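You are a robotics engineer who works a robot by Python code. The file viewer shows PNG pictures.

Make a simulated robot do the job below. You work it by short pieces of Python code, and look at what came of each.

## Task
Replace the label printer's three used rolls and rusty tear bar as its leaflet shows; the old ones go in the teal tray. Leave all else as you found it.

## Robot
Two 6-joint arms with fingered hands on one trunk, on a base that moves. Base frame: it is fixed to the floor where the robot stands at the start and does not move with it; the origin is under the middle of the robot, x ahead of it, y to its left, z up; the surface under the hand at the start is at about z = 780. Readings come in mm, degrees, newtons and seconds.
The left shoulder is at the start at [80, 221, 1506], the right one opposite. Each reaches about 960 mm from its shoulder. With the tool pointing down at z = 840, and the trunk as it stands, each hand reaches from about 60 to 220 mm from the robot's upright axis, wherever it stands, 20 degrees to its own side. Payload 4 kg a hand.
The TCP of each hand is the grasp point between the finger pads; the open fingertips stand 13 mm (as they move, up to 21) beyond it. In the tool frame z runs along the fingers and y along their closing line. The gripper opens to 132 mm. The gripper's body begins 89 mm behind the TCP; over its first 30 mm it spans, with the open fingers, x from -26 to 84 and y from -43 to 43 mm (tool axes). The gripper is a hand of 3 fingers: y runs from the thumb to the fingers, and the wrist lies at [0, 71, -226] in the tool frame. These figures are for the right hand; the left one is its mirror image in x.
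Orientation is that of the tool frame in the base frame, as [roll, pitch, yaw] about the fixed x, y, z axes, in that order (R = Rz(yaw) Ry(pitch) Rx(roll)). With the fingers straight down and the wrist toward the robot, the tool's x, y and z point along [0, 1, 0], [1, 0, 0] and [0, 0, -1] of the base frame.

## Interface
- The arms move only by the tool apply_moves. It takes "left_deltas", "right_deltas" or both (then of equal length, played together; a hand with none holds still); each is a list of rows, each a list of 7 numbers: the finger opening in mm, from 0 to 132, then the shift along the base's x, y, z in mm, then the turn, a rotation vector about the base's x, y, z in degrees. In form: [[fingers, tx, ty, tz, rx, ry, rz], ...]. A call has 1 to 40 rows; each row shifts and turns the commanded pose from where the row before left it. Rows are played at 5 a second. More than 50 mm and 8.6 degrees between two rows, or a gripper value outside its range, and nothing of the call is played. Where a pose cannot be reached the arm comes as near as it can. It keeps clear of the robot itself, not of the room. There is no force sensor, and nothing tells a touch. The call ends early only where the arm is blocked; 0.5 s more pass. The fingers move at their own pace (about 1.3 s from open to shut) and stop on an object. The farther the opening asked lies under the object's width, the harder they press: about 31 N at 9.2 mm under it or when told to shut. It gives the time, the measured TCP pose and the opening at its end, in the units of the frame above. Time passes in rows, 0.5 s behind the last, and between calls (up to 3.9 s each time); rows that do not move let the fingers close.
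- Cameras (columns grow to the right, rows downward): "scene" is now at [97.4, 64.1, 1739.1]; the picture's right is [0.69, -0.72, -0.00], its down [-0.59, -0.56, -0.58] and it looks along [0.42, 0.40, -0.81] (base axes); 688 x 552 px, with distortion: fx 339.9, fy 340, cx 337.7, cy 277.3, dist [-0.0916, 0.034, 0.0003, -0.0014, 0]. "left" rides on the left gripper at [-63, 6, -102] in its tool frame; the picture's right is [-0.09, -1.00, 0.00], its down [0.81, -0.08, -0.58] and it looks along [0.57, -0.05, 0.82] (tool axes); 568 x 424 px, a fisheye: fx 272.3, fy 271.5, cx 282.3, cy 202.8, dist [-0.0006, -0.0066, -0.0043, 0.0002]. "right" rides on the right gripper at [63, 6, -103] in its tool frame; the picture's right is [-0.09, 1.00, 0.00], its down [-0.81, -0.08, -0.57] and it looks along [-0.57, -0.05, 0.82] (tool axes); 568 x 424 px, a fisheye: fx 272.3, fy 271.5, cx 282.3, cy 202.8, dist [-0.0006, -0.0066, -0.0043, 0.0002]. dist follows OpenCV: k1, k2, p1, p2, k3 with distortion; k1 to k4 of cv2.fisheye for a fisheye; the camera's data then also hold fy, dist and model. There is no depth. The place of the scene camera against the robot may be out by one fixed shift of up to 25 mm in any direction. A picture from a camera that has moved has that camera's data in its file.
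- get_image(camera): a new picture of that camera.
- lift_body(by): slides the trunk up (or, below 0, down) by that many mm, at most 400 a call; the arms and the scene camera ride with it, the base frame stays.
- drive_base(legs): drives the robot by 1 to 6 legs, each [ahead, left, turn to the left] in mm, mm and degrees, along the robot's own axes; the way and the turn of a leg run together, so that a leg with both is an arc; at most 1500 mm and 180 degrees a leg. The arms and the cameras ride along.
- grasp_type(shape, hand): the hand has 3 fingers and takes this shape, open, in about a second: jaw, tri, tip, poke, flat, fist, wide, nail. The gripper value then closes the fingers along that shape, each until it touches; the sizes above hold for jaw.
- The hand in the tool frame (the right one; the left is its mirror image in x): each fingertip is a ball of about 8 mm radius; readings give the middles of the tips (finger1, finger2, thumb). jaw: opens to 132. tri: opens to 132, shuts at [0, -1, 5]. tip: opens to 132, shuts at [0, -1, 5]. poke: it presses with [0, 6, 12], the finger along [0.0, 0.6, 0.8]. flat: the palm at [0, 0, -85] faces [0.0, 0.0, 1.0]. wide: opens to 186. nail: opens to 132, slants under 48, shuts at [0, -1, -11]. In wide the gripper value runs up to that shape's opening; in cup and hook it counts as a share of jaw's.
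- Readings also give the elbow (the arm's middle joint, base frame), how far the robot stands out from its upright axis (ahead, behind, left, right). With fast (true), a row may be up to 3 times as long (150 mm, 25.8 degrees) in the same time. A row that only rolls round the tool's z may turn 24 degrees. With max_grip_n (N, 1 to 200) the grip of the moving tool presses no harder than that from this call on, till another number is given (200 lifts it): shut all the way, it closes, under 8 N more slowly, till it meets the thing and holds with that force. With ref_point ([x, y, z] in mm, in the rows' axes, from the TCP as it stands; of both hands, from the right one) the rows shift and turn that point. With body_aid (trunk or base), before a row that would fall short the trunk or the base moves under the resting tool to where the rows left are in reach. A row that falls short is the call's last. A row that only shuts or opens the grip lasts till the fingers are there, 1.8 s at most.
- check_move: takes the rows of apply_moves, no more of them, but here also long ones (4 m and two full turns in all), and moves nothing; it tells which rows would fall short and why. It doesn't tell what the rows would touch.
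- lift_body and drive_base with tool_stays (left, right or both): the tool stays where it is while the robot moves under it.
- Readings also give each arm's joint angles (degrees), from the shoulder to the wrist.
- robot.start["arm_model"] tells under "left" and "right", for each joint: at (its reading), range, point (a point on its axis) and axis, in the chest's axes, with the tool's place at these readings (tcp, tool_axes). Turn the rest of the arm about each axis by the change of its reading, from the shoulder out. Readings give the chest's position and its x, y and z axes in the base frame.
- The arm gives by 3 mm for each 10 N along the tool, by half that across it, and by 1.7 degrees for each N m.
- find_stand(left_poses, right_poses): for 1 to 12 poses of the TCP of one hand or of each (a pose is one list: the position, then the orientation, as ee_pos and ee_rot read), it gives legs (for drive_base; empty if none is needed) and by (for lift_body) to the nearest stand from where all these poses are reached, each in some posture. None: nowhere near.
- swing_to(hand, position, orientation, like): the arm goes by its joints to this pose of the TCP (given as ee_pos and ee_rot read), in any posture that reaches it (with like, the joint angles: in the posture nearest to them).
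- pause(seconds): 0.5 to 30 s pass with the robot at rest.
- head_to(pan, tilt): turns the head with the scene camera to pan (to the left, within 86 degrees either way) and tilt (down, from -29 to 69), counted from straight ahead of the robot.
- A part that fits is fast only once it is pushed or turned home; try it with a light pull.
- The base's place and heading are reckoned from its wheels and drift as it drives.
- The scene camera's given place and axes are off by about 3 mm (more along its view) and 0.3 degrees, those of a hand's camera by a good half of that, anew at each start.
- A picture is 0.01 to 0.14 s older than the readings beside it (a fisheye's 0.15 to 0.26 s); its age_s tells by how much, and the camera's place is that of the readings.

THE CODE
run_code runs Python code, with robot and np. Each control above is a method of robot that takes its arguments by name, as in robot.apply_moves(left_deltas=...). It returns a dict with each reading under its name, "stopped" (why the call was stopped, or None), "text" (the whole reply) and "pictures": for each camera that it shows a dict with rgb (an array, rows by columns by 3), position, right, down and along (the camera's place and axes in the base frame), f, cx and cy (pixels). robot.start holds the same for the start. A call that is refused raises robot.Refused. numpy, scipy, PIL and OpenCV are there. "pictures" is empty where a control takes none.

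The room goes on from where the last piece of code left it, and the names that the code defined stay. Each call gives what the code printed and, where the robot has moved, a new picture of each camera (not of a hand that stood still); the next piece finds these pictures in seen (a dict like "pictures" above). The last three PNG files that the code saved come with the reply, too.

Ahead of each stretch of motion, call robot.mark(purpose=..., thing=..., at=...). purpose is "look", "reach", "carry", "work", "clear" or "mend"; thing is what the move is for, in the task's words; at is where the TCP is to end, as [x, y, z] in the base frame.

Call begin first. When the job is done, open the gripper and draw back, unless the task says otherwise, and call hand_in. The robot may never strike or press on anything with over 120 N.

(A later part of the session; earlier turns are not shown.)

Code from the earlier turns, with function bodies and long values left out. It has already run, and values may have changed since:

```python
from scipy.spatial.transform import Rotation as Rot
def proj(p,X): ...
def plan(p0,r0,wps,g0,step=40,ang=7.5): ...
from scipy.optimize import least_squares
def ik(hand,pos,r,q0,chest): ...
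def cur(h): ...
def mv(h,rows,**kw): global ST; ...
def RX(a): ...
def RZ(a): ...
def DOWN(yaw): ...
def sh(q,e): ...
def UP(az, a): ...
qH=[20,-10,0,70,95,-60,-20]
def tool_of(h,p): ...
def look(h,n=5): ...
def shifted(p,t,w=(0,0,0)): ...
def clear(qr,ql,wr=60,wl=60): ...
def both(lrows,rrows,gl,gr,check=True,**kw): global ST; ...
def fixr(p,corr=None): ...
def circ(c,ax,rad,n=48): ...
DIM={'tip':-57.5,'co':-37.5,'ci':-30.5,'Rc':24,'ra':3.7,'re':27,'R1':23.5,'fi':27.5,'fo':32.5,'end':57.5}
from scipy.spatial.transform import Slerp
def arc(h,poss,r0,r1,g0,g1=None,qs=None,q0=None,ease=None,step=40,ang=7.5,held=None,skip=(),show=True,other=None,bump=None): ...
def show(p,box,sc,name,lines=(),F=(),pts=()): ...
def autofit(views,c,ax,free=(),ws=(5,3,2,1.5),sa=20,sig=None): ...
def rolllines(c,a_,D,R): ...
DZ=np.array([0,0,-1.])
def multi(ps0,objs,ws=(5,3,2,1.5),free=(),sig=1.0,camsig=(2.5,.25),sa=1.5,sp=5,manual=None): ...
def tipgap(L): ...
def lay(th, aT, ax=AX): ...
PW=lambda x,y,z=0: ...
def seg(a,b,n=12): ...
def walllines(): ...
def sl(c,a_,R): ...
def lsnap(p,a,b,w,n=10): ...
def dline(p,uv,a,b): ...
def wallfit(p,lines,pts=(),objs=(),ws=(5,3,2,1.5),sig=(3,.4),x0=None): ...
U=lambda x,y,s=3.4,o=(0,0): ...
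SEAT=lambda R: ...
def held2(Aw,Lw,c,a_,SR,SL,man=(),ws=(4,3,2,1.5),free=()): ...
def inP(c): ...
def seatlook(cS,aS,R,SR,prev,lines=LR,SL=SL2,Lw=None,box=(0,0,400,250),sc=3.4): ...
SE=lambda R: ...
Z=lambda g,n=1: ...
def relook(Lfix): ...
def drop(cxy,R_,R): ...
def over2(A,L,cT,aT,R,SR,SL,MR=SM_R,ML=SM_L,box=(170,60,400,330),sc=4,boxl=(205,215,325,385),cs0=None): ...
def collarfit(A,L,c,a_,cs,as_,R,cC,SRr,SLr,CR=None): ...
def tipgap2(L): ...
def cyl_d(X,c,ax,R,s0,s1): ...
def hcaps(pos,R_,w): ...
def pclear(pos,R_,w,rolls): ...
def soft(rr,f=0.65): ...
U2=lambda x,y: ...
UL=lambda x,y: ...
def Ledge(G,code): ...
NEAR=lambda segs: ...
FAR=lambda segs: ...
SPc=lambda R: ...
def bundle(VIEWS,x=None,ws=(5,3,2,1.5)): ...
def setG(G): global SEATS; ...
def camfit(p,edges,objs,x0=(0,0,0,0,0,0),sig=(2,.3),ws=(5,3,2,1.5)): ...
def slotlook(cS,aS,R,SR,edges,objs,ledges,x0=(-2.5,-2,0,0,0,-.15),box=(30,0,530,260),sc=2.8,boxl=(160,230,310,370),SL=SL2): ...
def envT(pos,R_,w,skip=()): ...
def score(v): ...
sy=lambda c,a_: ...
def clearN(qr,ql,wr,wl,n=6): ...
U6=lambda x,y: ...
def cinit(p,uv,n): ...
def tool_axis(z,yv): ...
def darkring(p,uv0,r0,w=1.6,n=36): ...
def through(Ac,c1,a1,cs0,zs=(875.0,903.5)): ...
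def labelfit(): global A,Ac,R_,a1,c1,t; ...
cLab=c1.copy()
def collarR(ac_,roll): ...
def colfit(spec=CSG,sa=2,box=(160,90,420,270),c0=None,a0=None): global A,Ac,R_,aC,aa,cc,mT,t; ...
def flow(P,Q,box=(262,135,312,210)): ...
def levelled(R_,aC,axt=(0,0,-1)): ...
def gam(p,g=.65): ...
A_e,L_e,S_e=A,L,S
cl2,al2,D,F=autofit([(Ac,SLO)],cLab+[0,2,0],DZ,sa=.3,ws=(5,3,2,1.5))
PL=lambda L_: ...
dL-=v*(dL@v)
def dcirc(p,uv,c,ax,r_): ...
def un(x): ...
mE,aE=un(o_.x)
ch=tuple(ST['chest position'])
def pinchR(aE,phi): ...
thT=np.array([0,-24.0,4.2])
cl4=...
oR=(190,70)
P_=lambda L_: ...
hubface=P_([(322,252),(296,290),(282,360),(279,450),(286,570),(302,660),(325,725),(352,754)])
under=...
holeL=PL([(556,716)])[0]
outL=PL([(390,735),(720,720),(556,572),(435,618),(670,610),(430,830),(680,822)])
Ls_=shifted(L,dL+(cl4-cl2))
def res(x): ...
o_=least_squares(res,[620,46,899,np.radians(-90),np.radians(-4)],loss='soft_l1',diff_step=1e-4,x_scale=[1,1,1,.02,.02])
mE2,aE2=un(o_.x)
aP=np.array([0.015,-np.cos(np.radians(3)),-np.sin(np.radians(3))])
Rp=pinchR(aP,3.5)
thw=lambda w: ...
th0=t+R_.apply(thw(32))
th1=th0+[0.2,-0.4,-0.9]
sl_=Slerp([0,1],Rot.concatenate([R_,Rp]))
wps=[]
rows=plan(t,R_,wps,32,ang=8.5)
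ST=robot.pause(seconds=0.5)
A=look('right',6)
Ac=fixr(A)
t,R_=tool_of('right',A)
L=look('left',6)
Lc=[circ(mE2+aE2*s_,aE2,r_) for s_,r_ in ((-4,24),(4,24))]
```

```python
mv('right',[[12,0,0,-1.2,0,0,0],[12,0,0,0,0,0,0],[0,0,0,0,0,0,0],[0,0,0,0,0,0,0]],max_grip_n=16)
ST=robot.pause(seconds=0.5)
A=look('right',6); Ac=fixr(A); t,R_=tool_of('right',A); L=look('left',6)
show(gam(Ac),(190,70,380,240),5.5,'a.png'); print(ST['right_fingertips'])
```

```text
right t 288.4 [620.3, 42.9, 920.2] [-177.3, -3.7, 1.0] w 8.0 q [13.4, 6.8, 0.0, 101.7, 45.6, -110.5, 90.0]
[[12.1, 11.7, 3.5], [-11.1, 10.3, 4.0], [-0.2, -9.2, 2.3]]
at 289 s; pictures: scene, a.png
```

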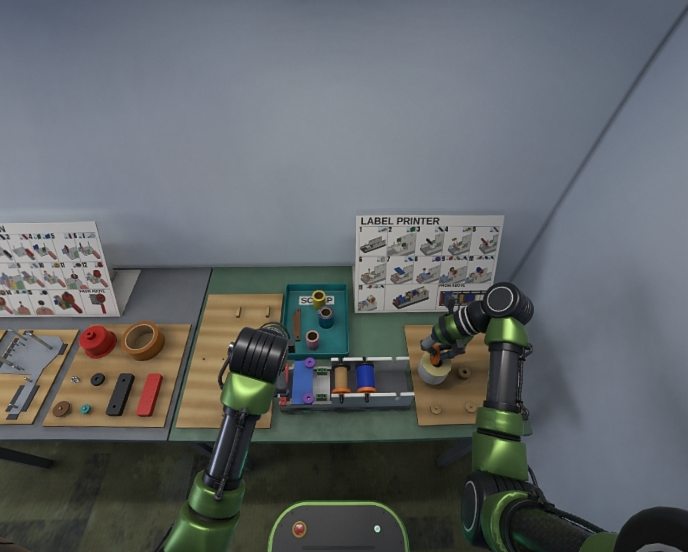

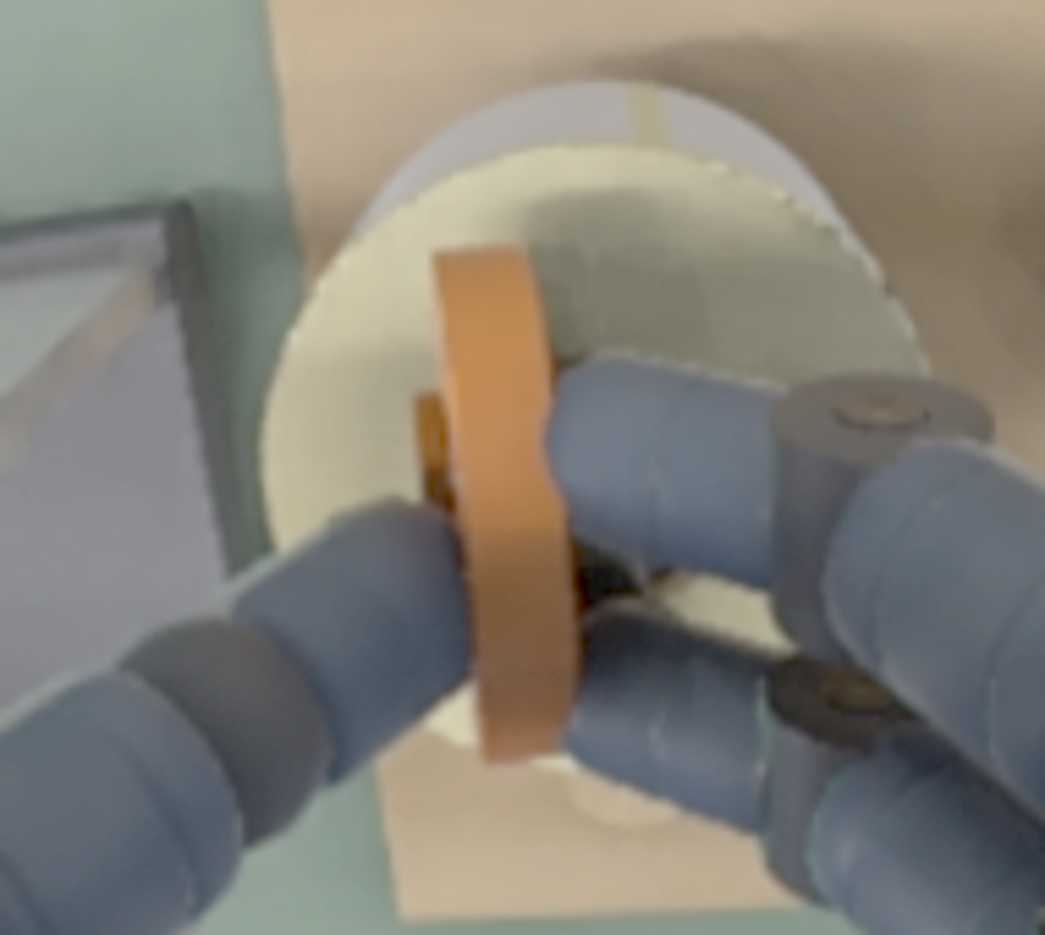

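```python
t,R_=cur('right'); tl,Rl0=cur('left')
mP=np.array([0,1.0,20.5])
H=np.array([622,72,950.]); psi=-12; beta=45
Rr=RZ(psi)*RX(beta)*UP(0,90); pr=H-Rr.apply(mP); Rl=RZ(psi)*RX(beta-90)*DOWN(-90); plG=H-Rl.apply([0,1.4,3.0]); plP=plG-Rl.apply([0,0,38])
hp=np.array([x for s_ in (-4,4) for x in circ(mP+np.array([0,s_,0]),[0,1,0],24,24)])
rr,QR=arc('right',[t,t+[1,3,14],t+[2,8,34],pr],R_,Rr,0,ease=([0,.25,1],[0,.05,1]),step=14,ang=6.5,held=hp,skip=('table',))
ll,QL=arc('left',[tl,[585,300,985],[620,170,990],plP],Rl0,Rl,64,60,qs=(ST['left_joint angles'],[-31,12,0,93,22,-53,-148]),step=36,other=QR)
print(len(rr),len(ll))
qg,e=ik('left',plG,Rl,QL[-1],ch); print(sh(qg,e),clear(QR[-1],qg))
print(robot.check_move(left_deltas=ll+plan(plP,Rl,[(plG,Rl,60)],60),right_deltas=rr+Z(0,len(ll)+1-len(rr)))['text'])
```

```text
[621.  45. 933.] [14, 7, 0, 102, 48, -111, 92] (5, 'held', 'spindle') 
[622.  48. 943.] [16, 8, 0, 102, 54, -111, 94] (11, 'held', 'spindle') 
[622.  49. 949.] [19, 8, 0, 101, 60, -111, 95] (17, 'held', 'spindle') 
[622.  50. 953.] [21, 8, 0, 99, 66, -110, 95] (24, 'held', 'spindle') 
[622.  52. 957.] [23, 8, 0, 97, 71, -109, 96] (27, 'f2a', 'spindle') 
[621.  54. 960.] [25, 8, 0, 95, 77, -109, 96] (28, 'f2a', 'spindle') 
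[620.  56. 963.] [27, 7, 0, 93, 82, -108, 96] (29, 'f2a', 'spindle') 
[619.  59. 965.] [28, 7, 0, 90, 87, -107, 96] (30, 'f2a', 'spindle') 
right 8 rows; ik err 0.0 env (5, 'held', 'spindle') arms  j6 111 j7 96
[563. 376. 971.] [-19, -6, 0, 126, -9, -81, -161] (91, 'tha', 'head') (262, 'thb', 'thm')
[573. 343. 979.] [-21, -4, 0, 124, -5, -80, -160] (90, 'f2a', 'printer') (231, 'thb', 'tha')
[583. 309. 984.] [-22, -2, 0, 122, -1, -78, -158] (88, 'f1a', 'printer') (196, 'thm', 'tha')
[592. 274. 987.] [-23, 1, 0, 119, 3, -75, -156] (86, 'f1a', 'printer') (162, 'thm', 'tha')
[603. 240. 988.] [-25, 3, 0, 115, 7, -72, -154] (87, 'f1a', 'printer') (129, 'tha', 'tha')
[612. 205. 990.] [-26, 5, 0, 111, 11, -68, -153] (87, 'f1a', 'printer') (95, 'tha', 'tha')
[620. 170. 990.] [-27, 8, 0, 106, 15, -64, -151] (87, 'f1a', 'printer') (62, 'tha', 'tha')
[625. 135. 986.] [-28, 10, 0, 100, 19, -59, -150] (83, 'f1a', 'printer') (35, 'tha', 'tha')
[629. 100. 979.] [-30, 12, 0, 94, 23, -53, -149] (76, 'f1a', 'printer') (21, 'tha', 'f2a')
left 9 rows; ik err 0.0 env (76, 'f1a', 'printer') arms (21, 'tha', 'f2a') j6 81 j7 161
8 9
[-33, 13, 0, 88, 22, -48, -148] [(28, 'f2a', 'f2a'), (31, 'f1a', 'tha'), (31, 'tha', 'f2m')]
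every row is in reach
left fingertips at the last pose, as now bent (base frame): [[586.0, 87.0, 941.0], [582.0, 71.0, 958.0], [663.0, 63.0, 950.0]]
right fingertips at the last pose, as now bent (base frame): [[629.0, 50.0, 953.0], [606.0, 56.0, 954.0], [620.0, 67.0, 969.0]]
at 289 s; pictures: scene
```

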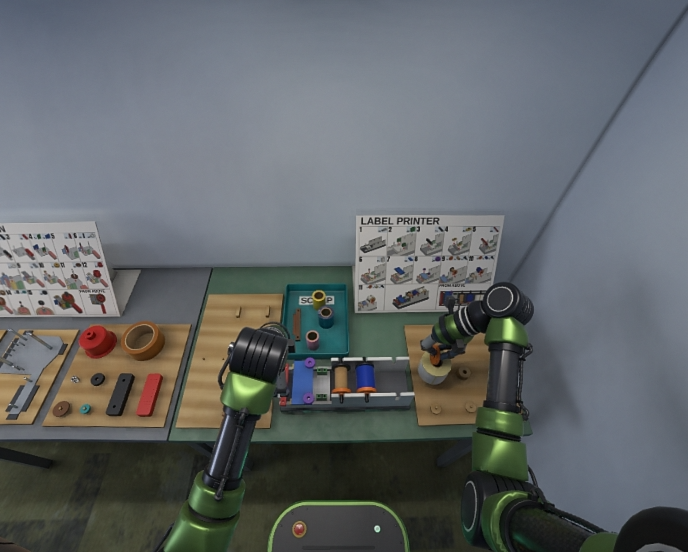

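```python
robot.mark(purpose='mend',thing='orange collar, passed to the left hand',at=[float(x) for x in pr])
rr2=[[0]+[x*.35 for x in rr[0][1:]],[0]+[x*.65 for x in rr[0][1:]]]+soft(rr[1:])
ll2=[[ll[0][0]]+[x*.35 for x in ll[0][1:]],[ll[0][0]]+[x*.65 for x in ll[0][1:]]]+soft(ll[1:])
both(ll2,rr2,60,0); ST=robot.pause(seconds=0.5)
A=look('right',6); Ac=fixr(A); t,R_=tool_of('right',A); L=look('left',6); tl,Rl_=tool_of('left',L)
print(ST['right_fingertips'],ST['left_fingertips'])
m_=t+R_.apply(mP); a_=R_.apply([0,1,0]); Lc=[circ(m_+a_*s_,a_,r_) for s_,r_ in ((-4,24),(4,24),(-7,11))]
show(gam(Ac,.8),(120,20,420,280),3.5,'a.png',Lc); show(gam(L,.8),(150,40,430,280),3.8,'b.png',Lc);
```

```text
left t 292.2 [629.2, 101.0, 981.4] [179.9, -45.1, -102.0] w 60.6 q [-30.1, 12.0, 0.0, 94.9, 22.9, -53.9, -148.9]
right t 292.2 [618.6, 56.9, 963.2] [-135.0, 0.5, -12.0] w 7.6 q [28.7, 7.1, 0.0, 90.1, 87.0, -107.5, 96.4]
[[11.9, 9.8, 3.9], [-11.1, 10.3, 4.0], [-0.2, -9.2, 2.3]] [[-11.9, 37.7, 6.0], [12.3, 39.1, 5.8], [0.0, -38.9, 3.7]]
at 293 s; pictures: scene, right, left, a.png, b.png
```

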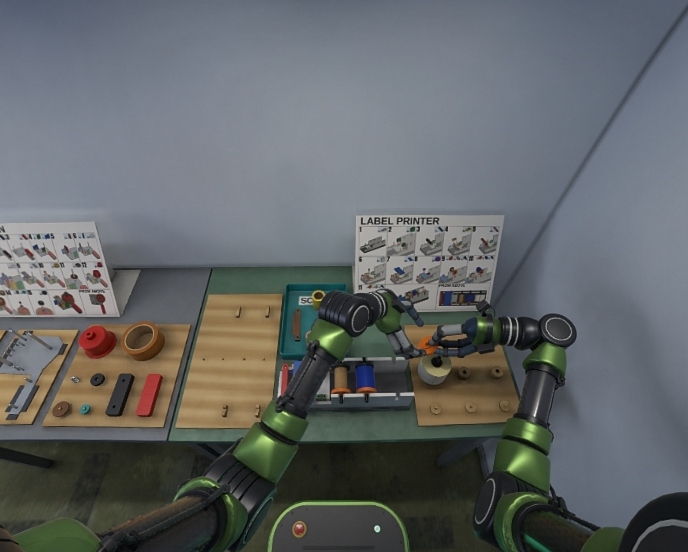

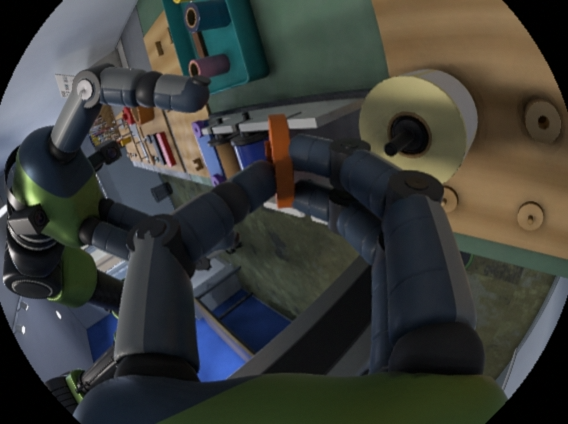

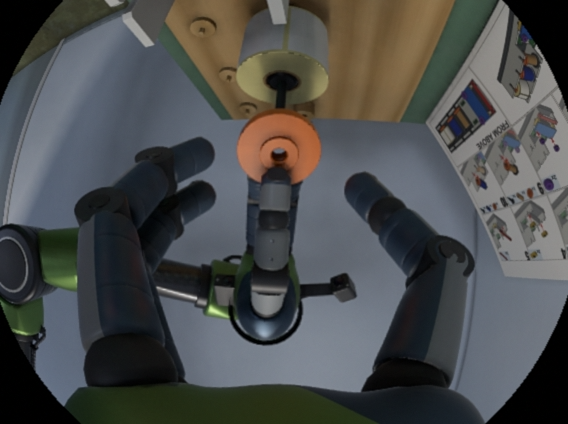

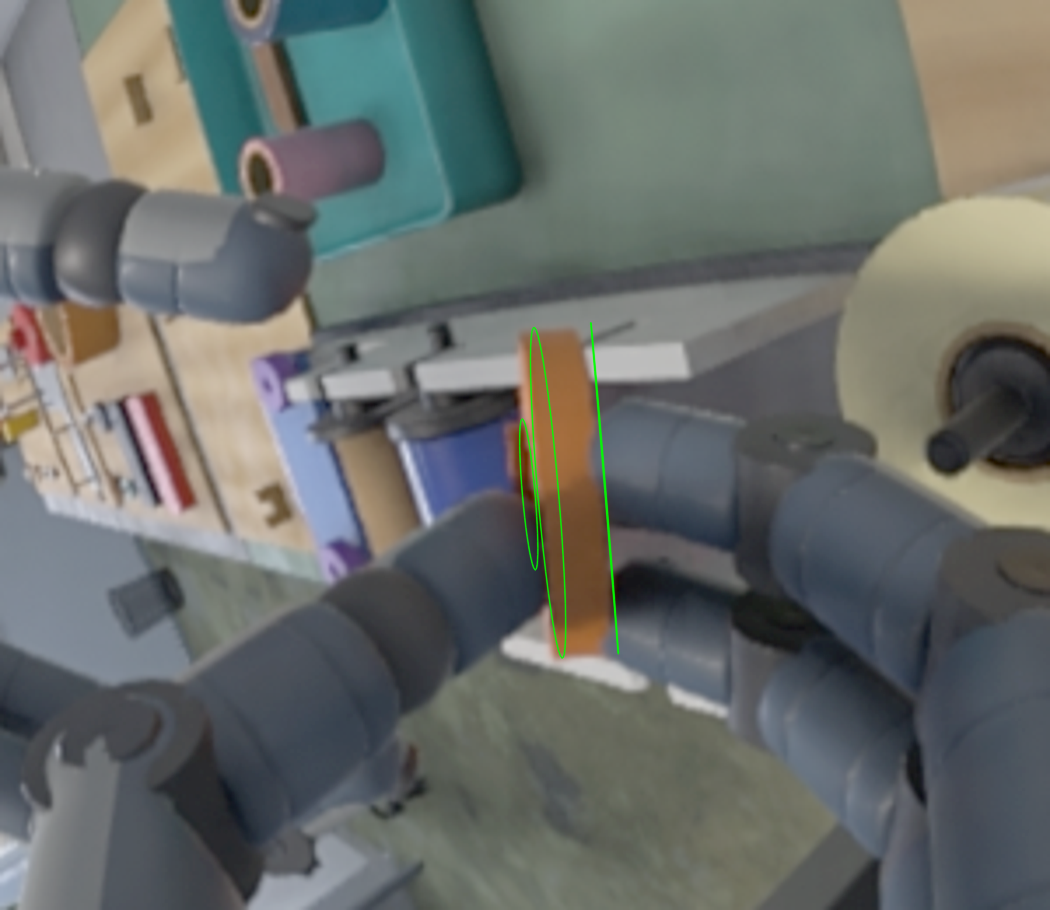

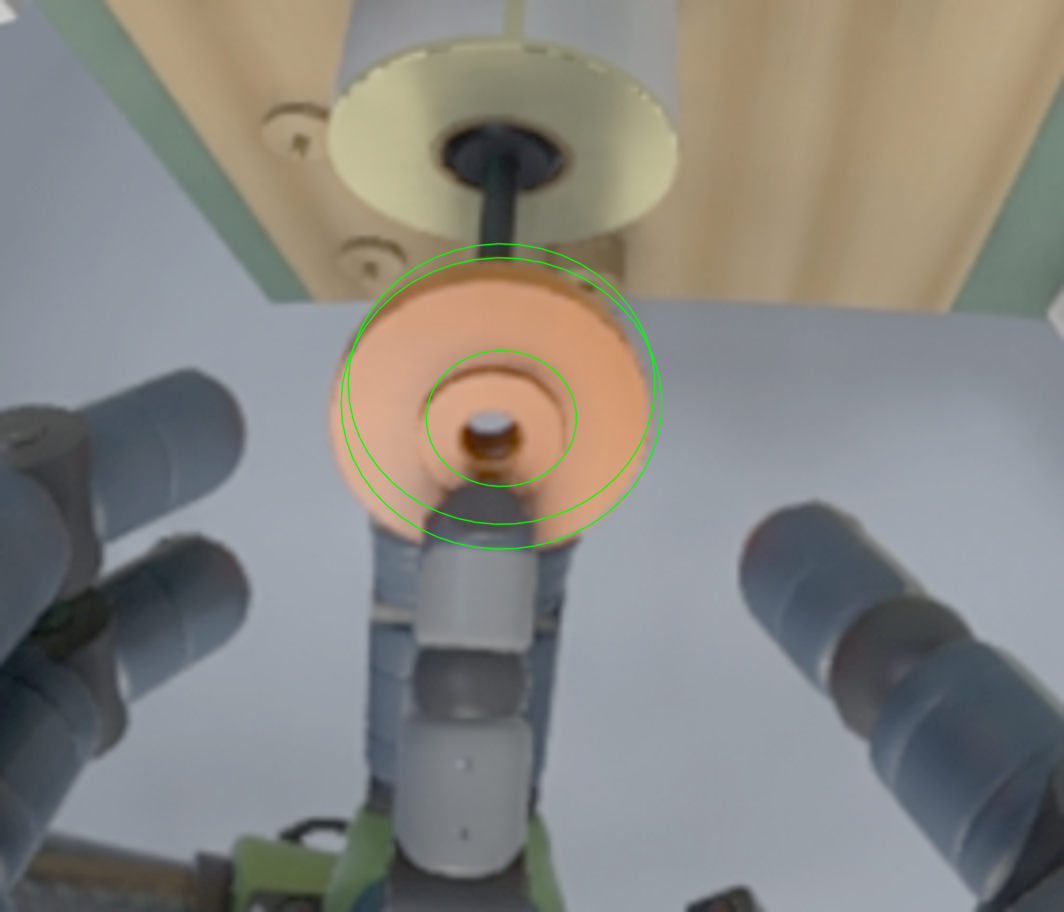

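```python
DIM['co']=-38.5; DIM['ho']=-41.3; MID=34.55
CLh=[('c','co','Rc',[(-140,140)]),('c','ci','Rc',[(-50,50)]),('c','ho','rh',[(-130,130)]),('c','ho','Rh',[(-60,60)])]
def colL(c0,a0,spec=CLh,sa=2,box=(170,60,400,260),ws=(7,4,2,1.5)):
    global L,tl,Rl_,ccl,al_,mL,aL
    L=look('left',6); tl,Rl_=tool_of('left',L)
    ccl,al_,D,F=autofit([(L,spec)],c0,a0,sa=sa,ws=ws); mL=Rl_.inv().apply(ccl-al_*MID-tl); aL=Rl_.inv().apply(al_)
    print('mid',ccl-al_*MID,al_,'in left tool',mL,np.degrees(aL[:2]),ST['left_fingertips'])
    show(gam(L,.8),box,4.5,'b.png',[circ(ccl+al_*s_,al_,r_) for s_,r_ in ((DIM['co'],24),(-30.6,24),(DIM['ho'],11),(DIM['ho'],4.5))],F[0])
colL(m_+a_*MID+Rl_.apply([2,1.3,0]),a_)
# right camera: edge-on outline
oR=(120,20); P_=lambda L_: np.array([U(x,y,3.5,oR) for x,y in L_]).reshape(-1,2)
hubf=P_([(521,333),(522,380),(530,470),(546,600),(553,655)]); undf=P_([(576,330),(586,380),(598,500),(609,580),(602,653)])
def resr(x):
    m=m_+R_.apply(x[:3]); ax=R_.apply([x[3],1,x[4]]); ax/=np.linalg.norm(ax)
    return np.r_[dcirc(Ac,hubf,m-ax*4,ax,24),dcirc(Ac,undf,m+ax*4,ax,24),x[0]*.3,x[2]*.3,x[4]*10]
o_=least_squares(resr,[0,-1,0,0,0],diff_step=None,x_scale=[1,1,1,.02,.02],method='lm'); print(o_.x,np.degrees(o_.x[3:]),np.round(o_.fun,1))
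print('left-fit axis in right tool',np.degrees(R_.inv().apply(al_))[[0,2]])
```

```text
rms px 0.31043578344705636 sd [0.1  0.62 0.26 0.09 0.61] {}
mid [619.95  69.73 951.62] [-0.16 -0.61 -0.77] in left tool [ 1.05  2.22 43.28] [-5.96  1.29] [[-11.9, 37.7, 6.0], [12.3, 39.1, 5.8], [0.0, -38.9, 3.7]]
[-1.17 -1.34  1.59  0.01  0.01] [0.46 0.73] [ 0.5  0.4  1.   1.1  0.1  1.   0.2  0.2  1.2  2.5 -0.4  0.5  0.1]
left-fit axis in right tool [-1.2   5.81]
at 293 s; pictures: b.png
```

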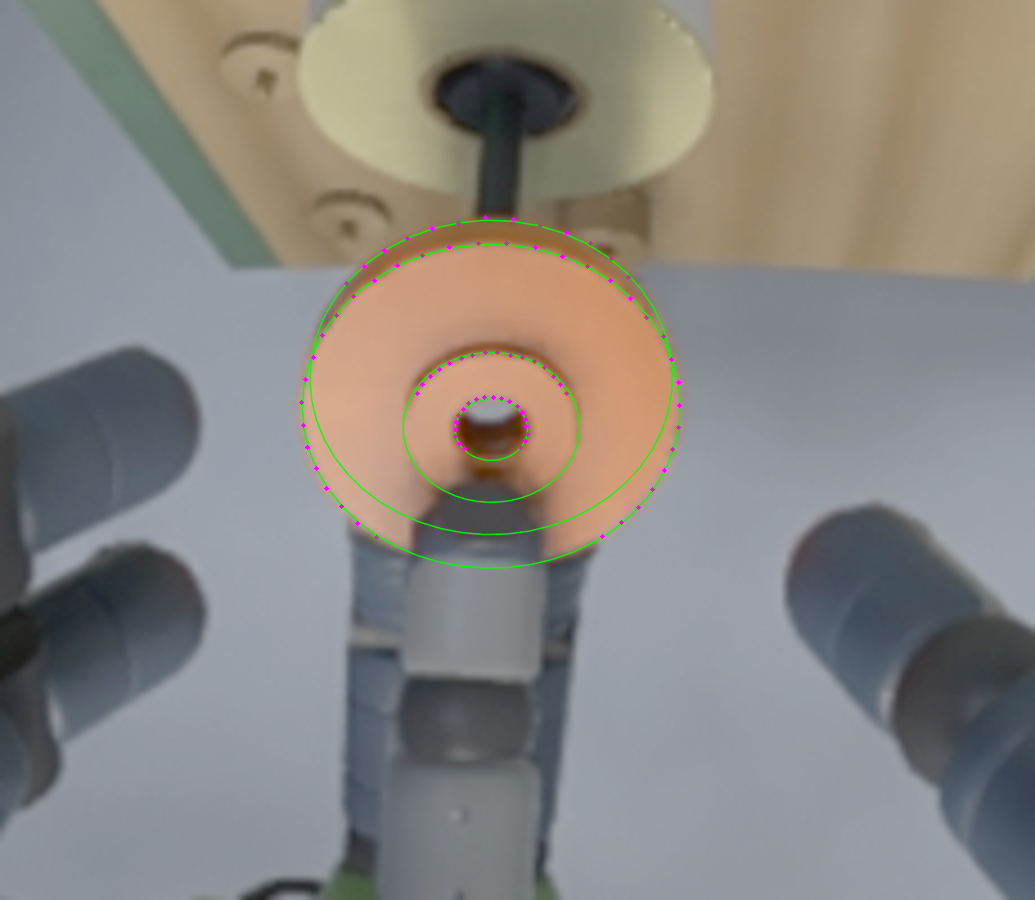

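```python
aUse=Rl_.apply([np.radians(-5.3),np.radians(0.8),1]); aUse/=np.linalg.norm(aUse)
RlG=levelled(Rl_,np.array([0,0,1.]),aUse); mB=ccl-al_*MID; pG_=mB-RlG.apply([1.2,1.5,3.6])
rows=plan(tl,Rl_,[(pG_-aUse*18,RlG,58,12),(pG_-aUse*6,RlG,58,13),(pG_,RlG,58,4)],60)
c=robot.check_move(left_deltas=rows); print(c['text'])
robot.mark(purpose='mend',thing='orange collar, passed to the left hand',at=[float(x) for x in pG_])
mv('left',rows); ST=robot.pause(seconds=0.5)
colL(ccl,al_)
A=look('right',6); Ac=fixr(A); t,R_=tool_of('right',A); show(gam(Ac,.8),(170,50,400,280),4.3,'a.png');
```

```text
every row is in reach
left fingertips at the last pose, as now bent (base frame): [[587.0, 87.0, 941.0], [582.0, 69.0, 956.0], [660.0, 62.0, 949.0]]
left t 294.0 [623.0, 73.3, 951.9] [178.9, -40.0, -101.7] w 57.8 q [-35.1, 14.2, 0.0, 89.5, 15.2, -52.1, -145.5]
rms px 0.458136790286267 sd [0.07 0.42 0.22 0.07 0.47] {}
mid [619.74  70.55 950.84] [-0.16 -0.62 -0.77] in left tool [1.4  1.27 1.85] [-0.27  0.71] [[-12.3, 36.7, 4.8], [11.9, 37.4, 7.1], [0.1, -38.1, 3.6]]
at 295 s; pictures: scene, left, b.png, a.png
```

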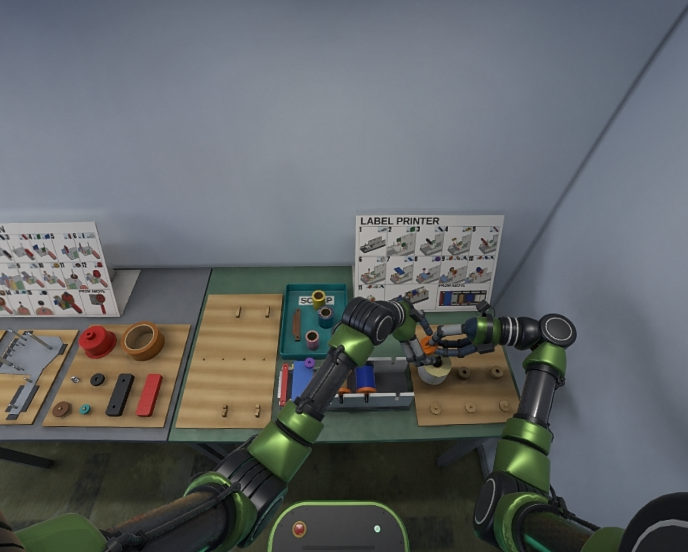

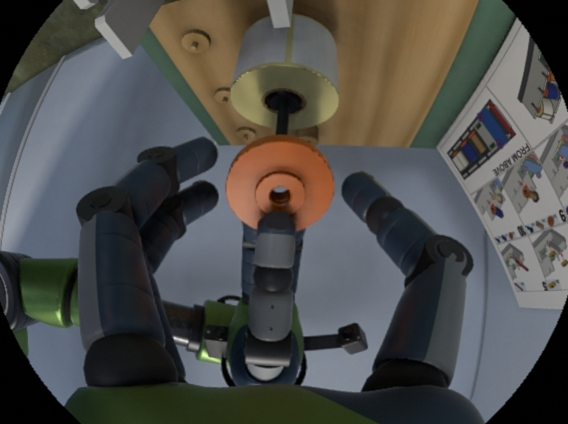

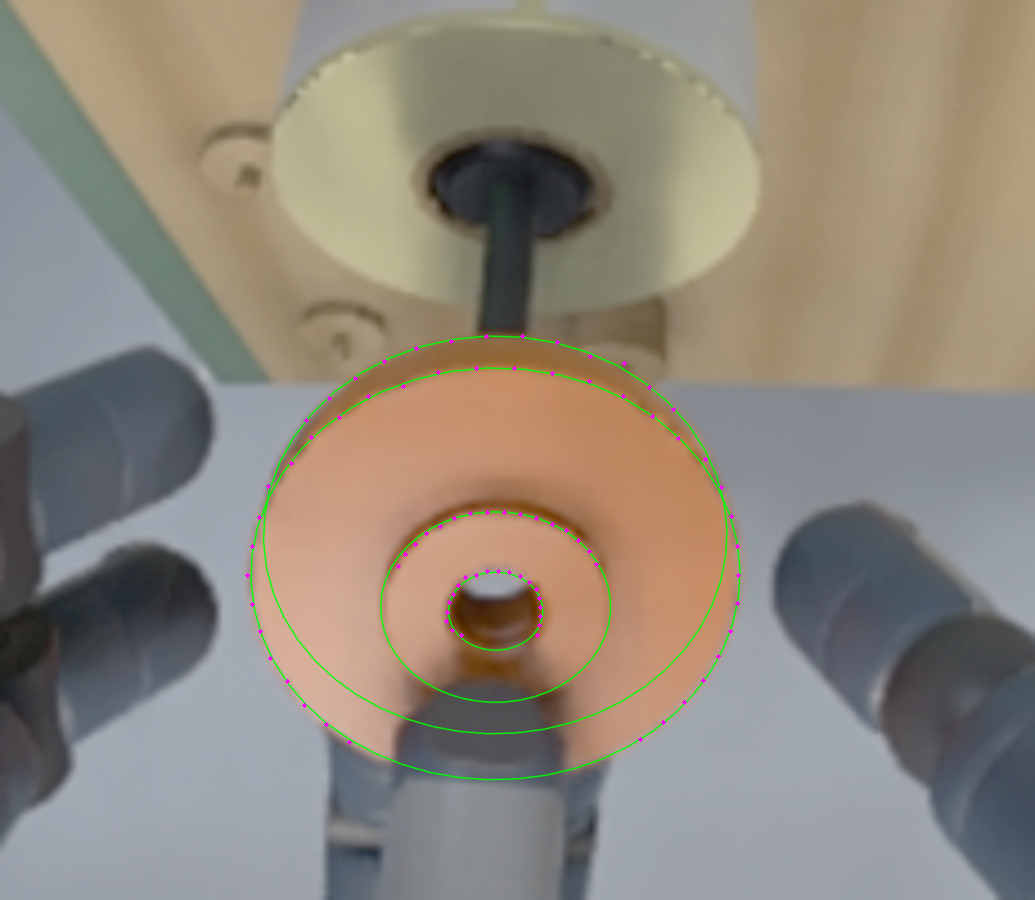

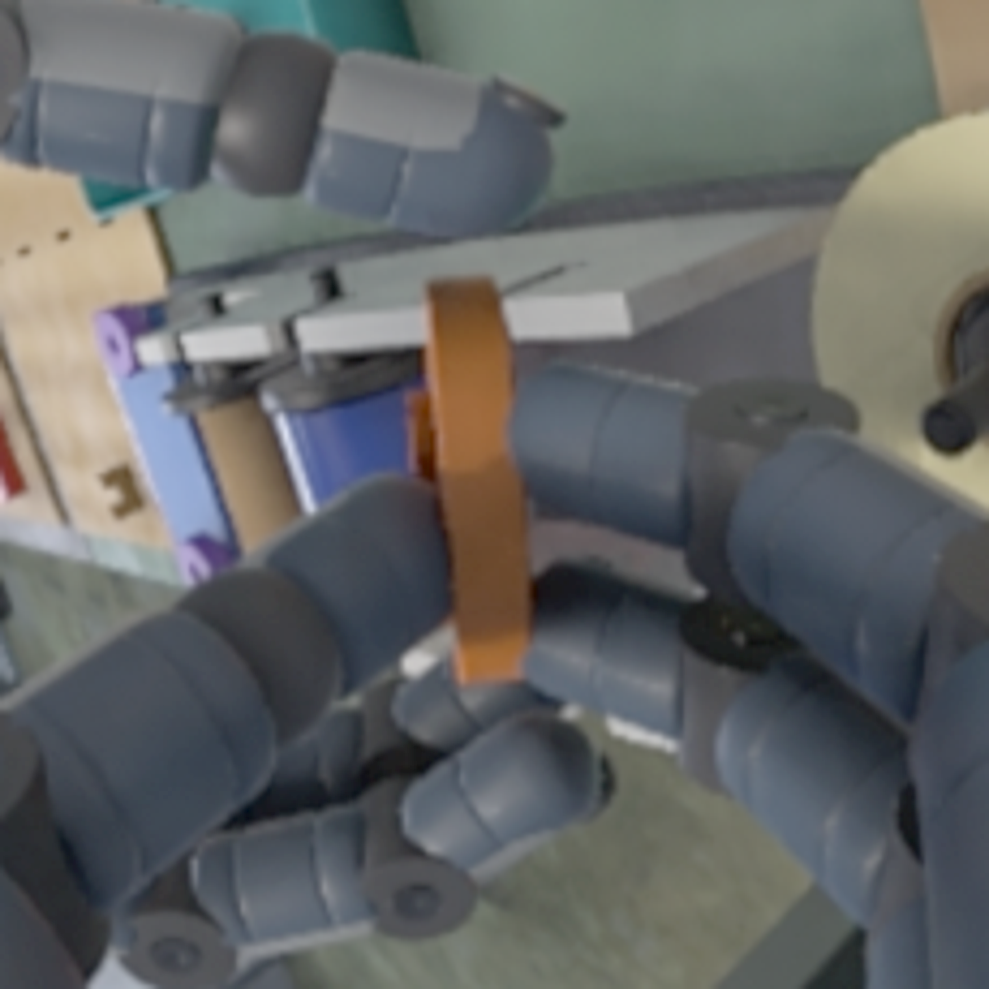

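```python
d=Rl_.apply([0,-0.1,-2.3])
mv('left',[[54,d[0],d[1],d[2],0,0,0],[50,0,0,0,0,0,0],[32,0,0,0,0,0,0]],max_grip_n=18); ST=robot.pause(seconds=0.5)
colL(ccl,al_)
A=look('right',6); Ac=fixr(A); t,R_=tool_of('right',A); show(gam(Ac,.8),(190,70,380,260),5.2,'a.png');
```

```text
left t 295.7 [624.4, 73.6, 953.6] [179.1, -39.8, -101.9] w 42.3 q [-34.9, 14.3, 0.0, 89.6, 15.3, -52.4, -145.6]
rms px 0.463207319363013 sd [0.07 0.38 0.23 0.07 0.45] {}
mid [619.32  70.86 951.18] [-0.16 -0.61 -0.77] in left tool [1.44 2.69 3.73] [-0.59  0.56] [[-11.7, 28.5, 5.0], [11.8, 29.9, 5.1], [-0.2, -28.2, 3.7]]
at 296 s; pictures: scene, left, b.png, a.png
```

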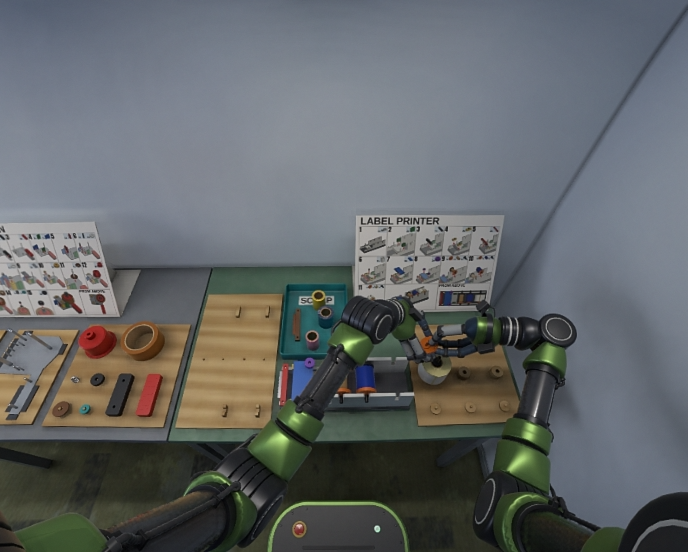

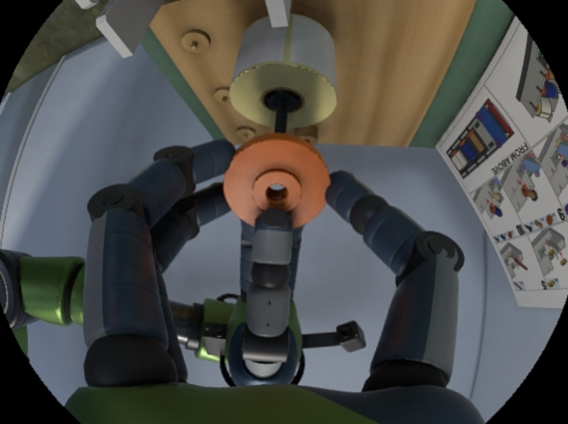

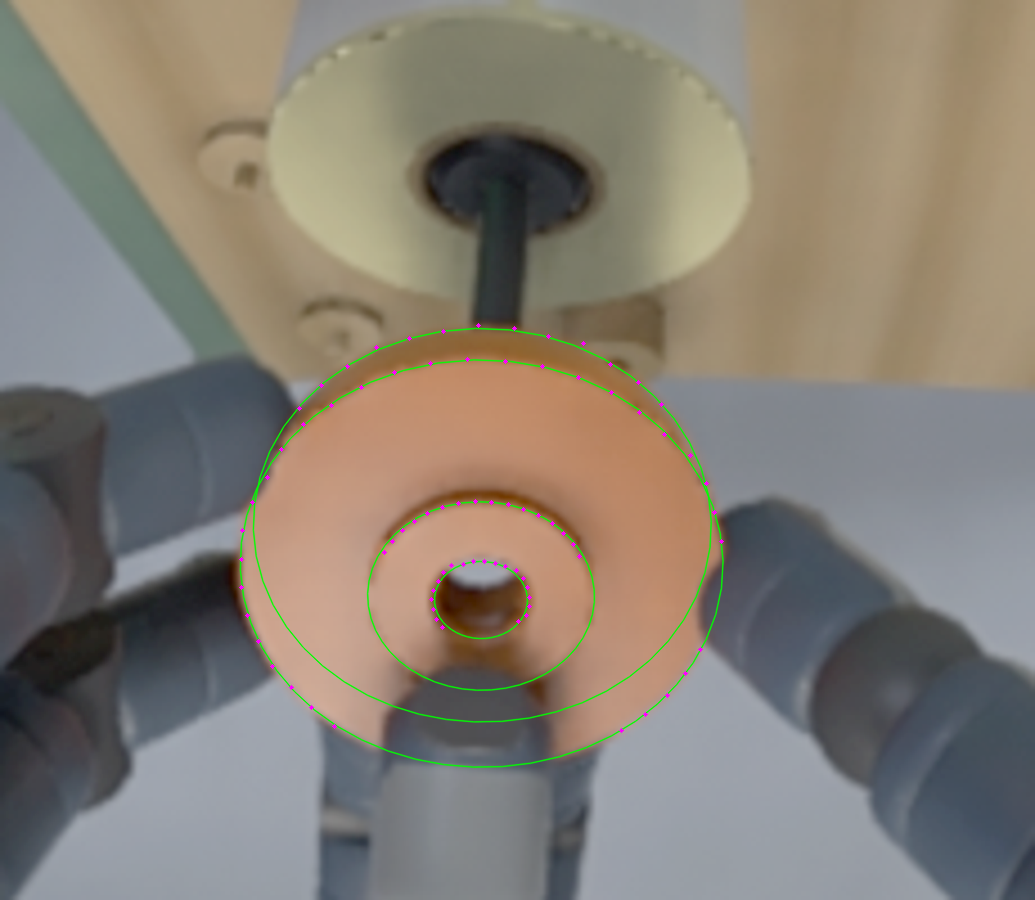

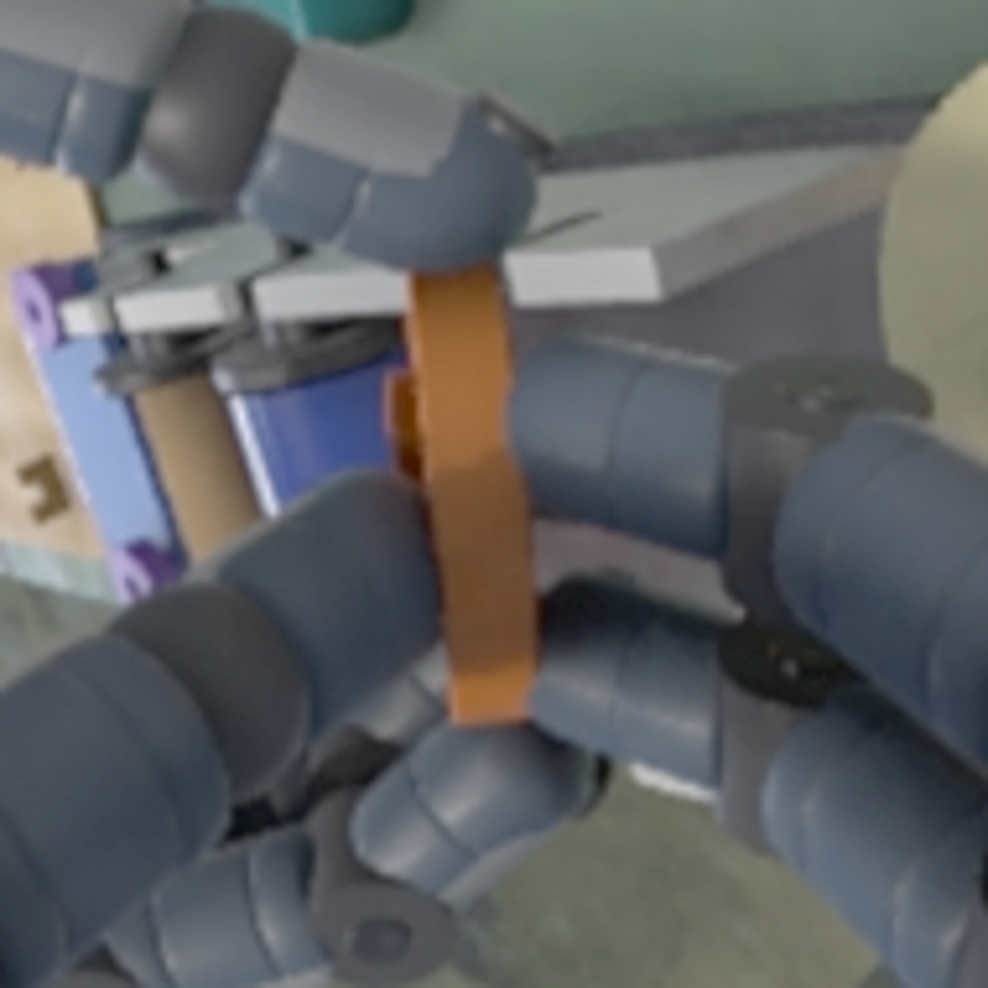

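```python
t,R_=cur('right'); tl,Rl_=tool_of('left',L); ch=tuple(ST['chest position'])
RS=UP(20,19); cLb=np.array([612,34.5,846.5]); pS=cLb-RS.apply([0,1.2,2.5]); pSp=pS-RS.apply([0,0,62])
for p in (pSp,pS,pS+[0,0,40]):
    q,e=ik('right',p,RS,qH,ch); print(np.round(p),sh(q,e),envT(p,RS,90,('label','spindle')))
t1=t-R_.apply([0,0,30]); r1=[[26,0,0,0,0,0,0]]+plan(t,R_,[(t1,R_,30,15)],26)
qLn=np.array(ST['left_joint angles'])
r2,Q=arc('right',[t1,t1+[-10,-22,12],[572,-18,968],[548,-6,915],pSp],R_,RS,30,90,qs=(ST['right_joint angles'],qH),step=30,other=qLn)
RlD=levelled(DOWN(-108),aL); uL=mL+aL*3.95; uL[1]=1.8
hovL=np.array([611.5,33.5,903.6+7])-RlD.apply(uL)
hp=np.array([x for s_ in (-4,4) for x in circ(mL+aL*s_,aL,24,24)])
k0=6
ll,QL=arc('left',[tl,(tl+hovL)/2+[0,-4,8],hovL],Rl_,RlD,32,step=12,ang=6.5,held=hp,skip=('table',),other=Q[k0:])
print(len(r1),len(r2),len(ll))
```

```text
[554.  15. 867.] [46, -16, 0, 91, 71, -102, -7] [(22, 'tha', 'printer'), (24, 'thm', 'printer')]
[609.  35. 847.] [35, -10, 0, 83, 74, -91, -6] [(2, 'tha', 'printer'), (3, 'thm', 'printer')]
[609.  35. 887.] [35, -13, 0, 92, 74, -93, 0] [(3, 'tha', 'printer'), (6, 'thm', 'printer')]
[608.  21. 995.] [34, 6, 0, 96, 89, -111, 95] (64, 'f2a', 'spindle') (46, 'tha', 'f2m')
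[600.   8. 996.] [37, 4, 0, 100, 88, -112, 89] (70, 'f2a', 'spindle') (49, 'tha', 'f2m')
[590.  -5. 988.] [40, 1, 0, 101, 87, -113, 80] (75, 'f2a', 'spindle') (50, 'tha', 'f2a')
[578. -16. 976.] [43, -2, 0, 102, 86, -115, 70] (77, 'f2a', 'label') (47, 'tha', 'f2a')
[569. -18. 964.] [45, -5, 0, 103, 84, -115, 60] (72, 'f2a', 'label') (44, 'tha', 'f2a')
[559. -15. 949.] [46, -8, 0, 103, 82, -115, 49] (65, 'f2a', 'label') (41, 'tha', 'f2a')
[552. -11. 932.] [48, -11, 0, 103, 79, -114, 38] (59, 'f2a', 'label') (44, 'tha', 'f2a')
[548.  -6. 916.] [48, -13, 0, 101, 76, -112, 26] (53, 'f2a', 'label') (51, 'tha', 'f2a')
[548.  -1. 900.] [48, -15, 0, 98, 74, -109, 15] (41, 'tha', 'label') (60, 'tha', 'f2a')
[550.   7. 884.] [47, -16, 0, 95, 72, -106, 4] (33, 'tha', 'label') (70, 'tha', 'f1a')
[554.  15. 867.] [46, -16, 0, 91, 71, -102, -7] (22, 'tha', 'printer') (79, 'tha', 'f1a')
right 11 rows; ik err 0.0 env (22, 'tha', 'printer') arms (41, 'tha', 'f2a') j6 115 j7 95
[621.  65. 951.] [-38, 16, 0, 88, 9, -55, -145] (48, 'f1a', 'spindle') (36, 'tha', 'f2a')
[620.  58. 948.] [-40, 18, 0, 87, 3, -57, -144] (42, 'f1a', 'spindle') (36, 'tha', 'f2a')
[618.  51. 945.] [-43, 20, 0, 85, -2, -60, -143] (37, 'f1a', 'spindle') (40, 'tha', 'f2a')
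[617.  46. 940.] [-45, 22, 0, 82, -8, -62, -143] (32, 'f1a', 'spindle') (48, 'tha', 'f2a')
[616.  41. 934.] [-48, 25, 0, 79, -13, -63, -143] (27, 'f1a', 'spindle') (56, 'tha', 'f1a')
[615.  37. 927.] [-50, 27, 0, 75, -18, -64, -143] (21, 'f2a', 'spindle') (50, 'tha', 'f1a')
[614.  34. 918.] [-52, 29, 0, 70, -23, -65, -143] (18, 'f1a', 'spindle') (42, 'tha', 'f2a')
left 7 rows; ik err 0.0 env (18, 'f1a', 'spindle') arms (36, 'tha', 'f2a') j6 65 j7 145
3 11 7
at 296 s; pictures: none, as the robot has not moved
```

```python
r2,Q=arc('right',[t1,t1+[-10,-22,12],[572,-18,968],[548,-6,915],pSp],R_,RS,30,88,qs=(ST['right_joint angles'],qH),step=30,other=qLn,bump=[0,0,0,0,0,8,0],show=False)
robot.mark(purpose='clear',thing='orange collar, now in the left hand',at=[float(x) for x in t1])
mv('right',[[22,0,0,0,0,0,0]]+r1[0:1]+r1[1:])
ST=robot.pause(seconds=0.5)
colL(ccl,al_)
```

```text
right 11 rows; ik err 0.0 env (23, 'tha', 'printer') arms (39, 'tha', 'f2a') j6 109 j7 95
right t 298.6 [613.7, 36.0, 985.7] [-135.0, 0.5, -12.0] w 29.9 q [31.3, 8.3, 0.0, 92.3, 88.5, -110.2, 99.7]
rms px 0.4058086364198114 sd [0.07 0.37 0.21 0.07 0.41] {}
mid [618.92  70.96 951.46] [-0.14 -0.62 -0.77] in left tool [1.5  2.9  3.57] [ 0.06 -0.2 ] [[-12.0, 27.3, 4.3], [11.8, 29.9, 5.1], [-0.2, -28.2, 3.7]]
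at 299 s; pictures: scene, right, b.png
```

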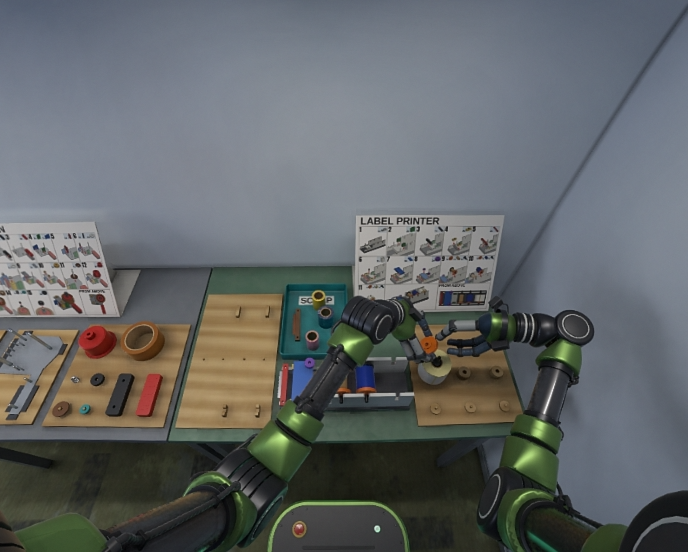

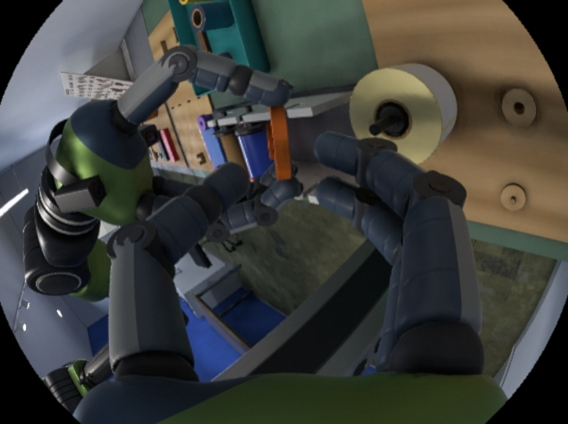

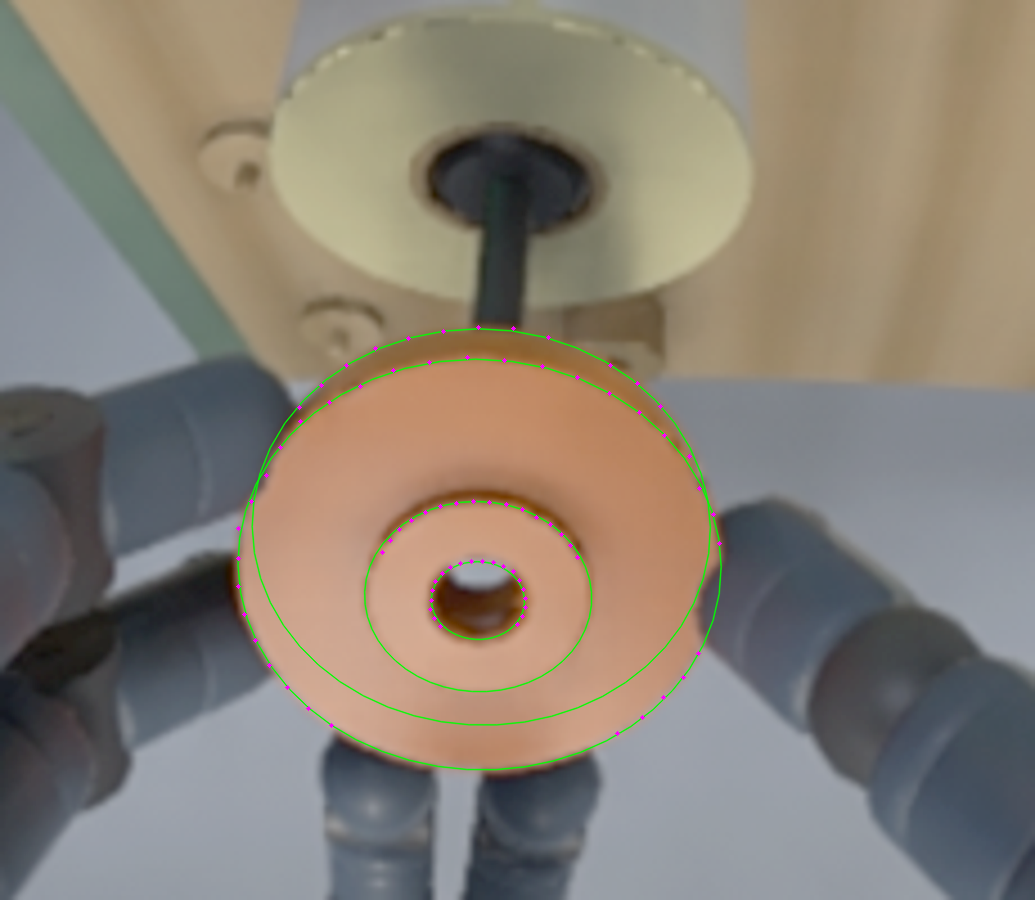

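```python
DIM['Rn']=37.5
clL,_,D,F=autofit([(L,[('c','top','Rn',[(-130,130)]),('c','top','Rk',[(-100,100)]),('c','bot','Rn',[(-45,45)]),('s',0,'ra',[(1,-46,-34),(-1,-46,-34)])])],[611,33,845],DZ,sa=.3,ws=(6,3,2,1.5)); print(clL)
RlD=levelled(DOWN(-108),aL); uL=mL+aL*3.95
hovL=clL+[0,0,58.8+7]-RlD.apply(uL)
ll,QL=arc('left',[tl,(tl+hovL)/2+[0,-4,8],hovL],Rl_,RlD,32,step=12,ang=6.5,held=hp,skip=('table',),other=Q[5:],show=False)
ll2=Z(32,5)+[[32]+[x*.4 for x in ll[0][1:]],[32]+[x*.6 for x in ll[0][1:]]]+soft(ll[1:])
robot.mark(purpose='carry',thing='orange collar onto the label spindle',at=[float(x) for x in hovL])
both(ll2,soft(r2),32,88); ST=robot.pause(seconds=0.5)
tl,Rl_=cur('left'); colL(tl+Rl_.apply(mL+aL*MID),Rl_.apply(aL),spec=[('c','co','Rc',[(-180,170)]),('c','ci','Rc',[(-50,50)]),('c','ho','rh',[(-180,150)]),('c','ho','Rh',[(-60,60)])],box=(170,40,400,260))
A=look('right',6); Ac=fixr(A); t,R_=tool_of('right',A)
show(gam(Ac,.8),(150,0,420,260),3.8,'a.png',rolllines(cLab,DZ,DIM,37.5)[:1]);
```

```text
rms px 0.40740678483910264 sd [0.09 0.33 0.31 0.1  0.2 ] {}
[610.73  33.02 845.43]
left 7 rows; ik err 0.0 env (18, 'f1a', 'spindle') arms (25, 'tha', 'f2a') j6 66 j7 145
left t 302.4 [613.7, 34.2, 919.4] [179.6, 0.1, -108.0] w 42.4 q [-51.9, 29.8, 0.0, 69.3, -23.1, -66.4, -142.8]
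right t 302.4 [555.3, 15.9, 868.0] [-179.2, -71.1, 19.6] w 88.5 q [45.6, -15.8, 0.0, 91.1, 71.2, -102.9, -6.7]
rms px 0.4571471279502138 sd [0.16 0.35 0.28 0.19 0.37] {}
mid [610.76  33.17 916.74] [-0.02 -0.01 -1.  ] in left tool [1.74 2.77 4.1 ] [0.72 0.41] [[-12.9, 28.1, 3.9], [11.8, 29.9, 5.1], [-0.2, -28.2, 3.7]]
at 303 s; pictures: scene, right, left, b.png, a.png
```

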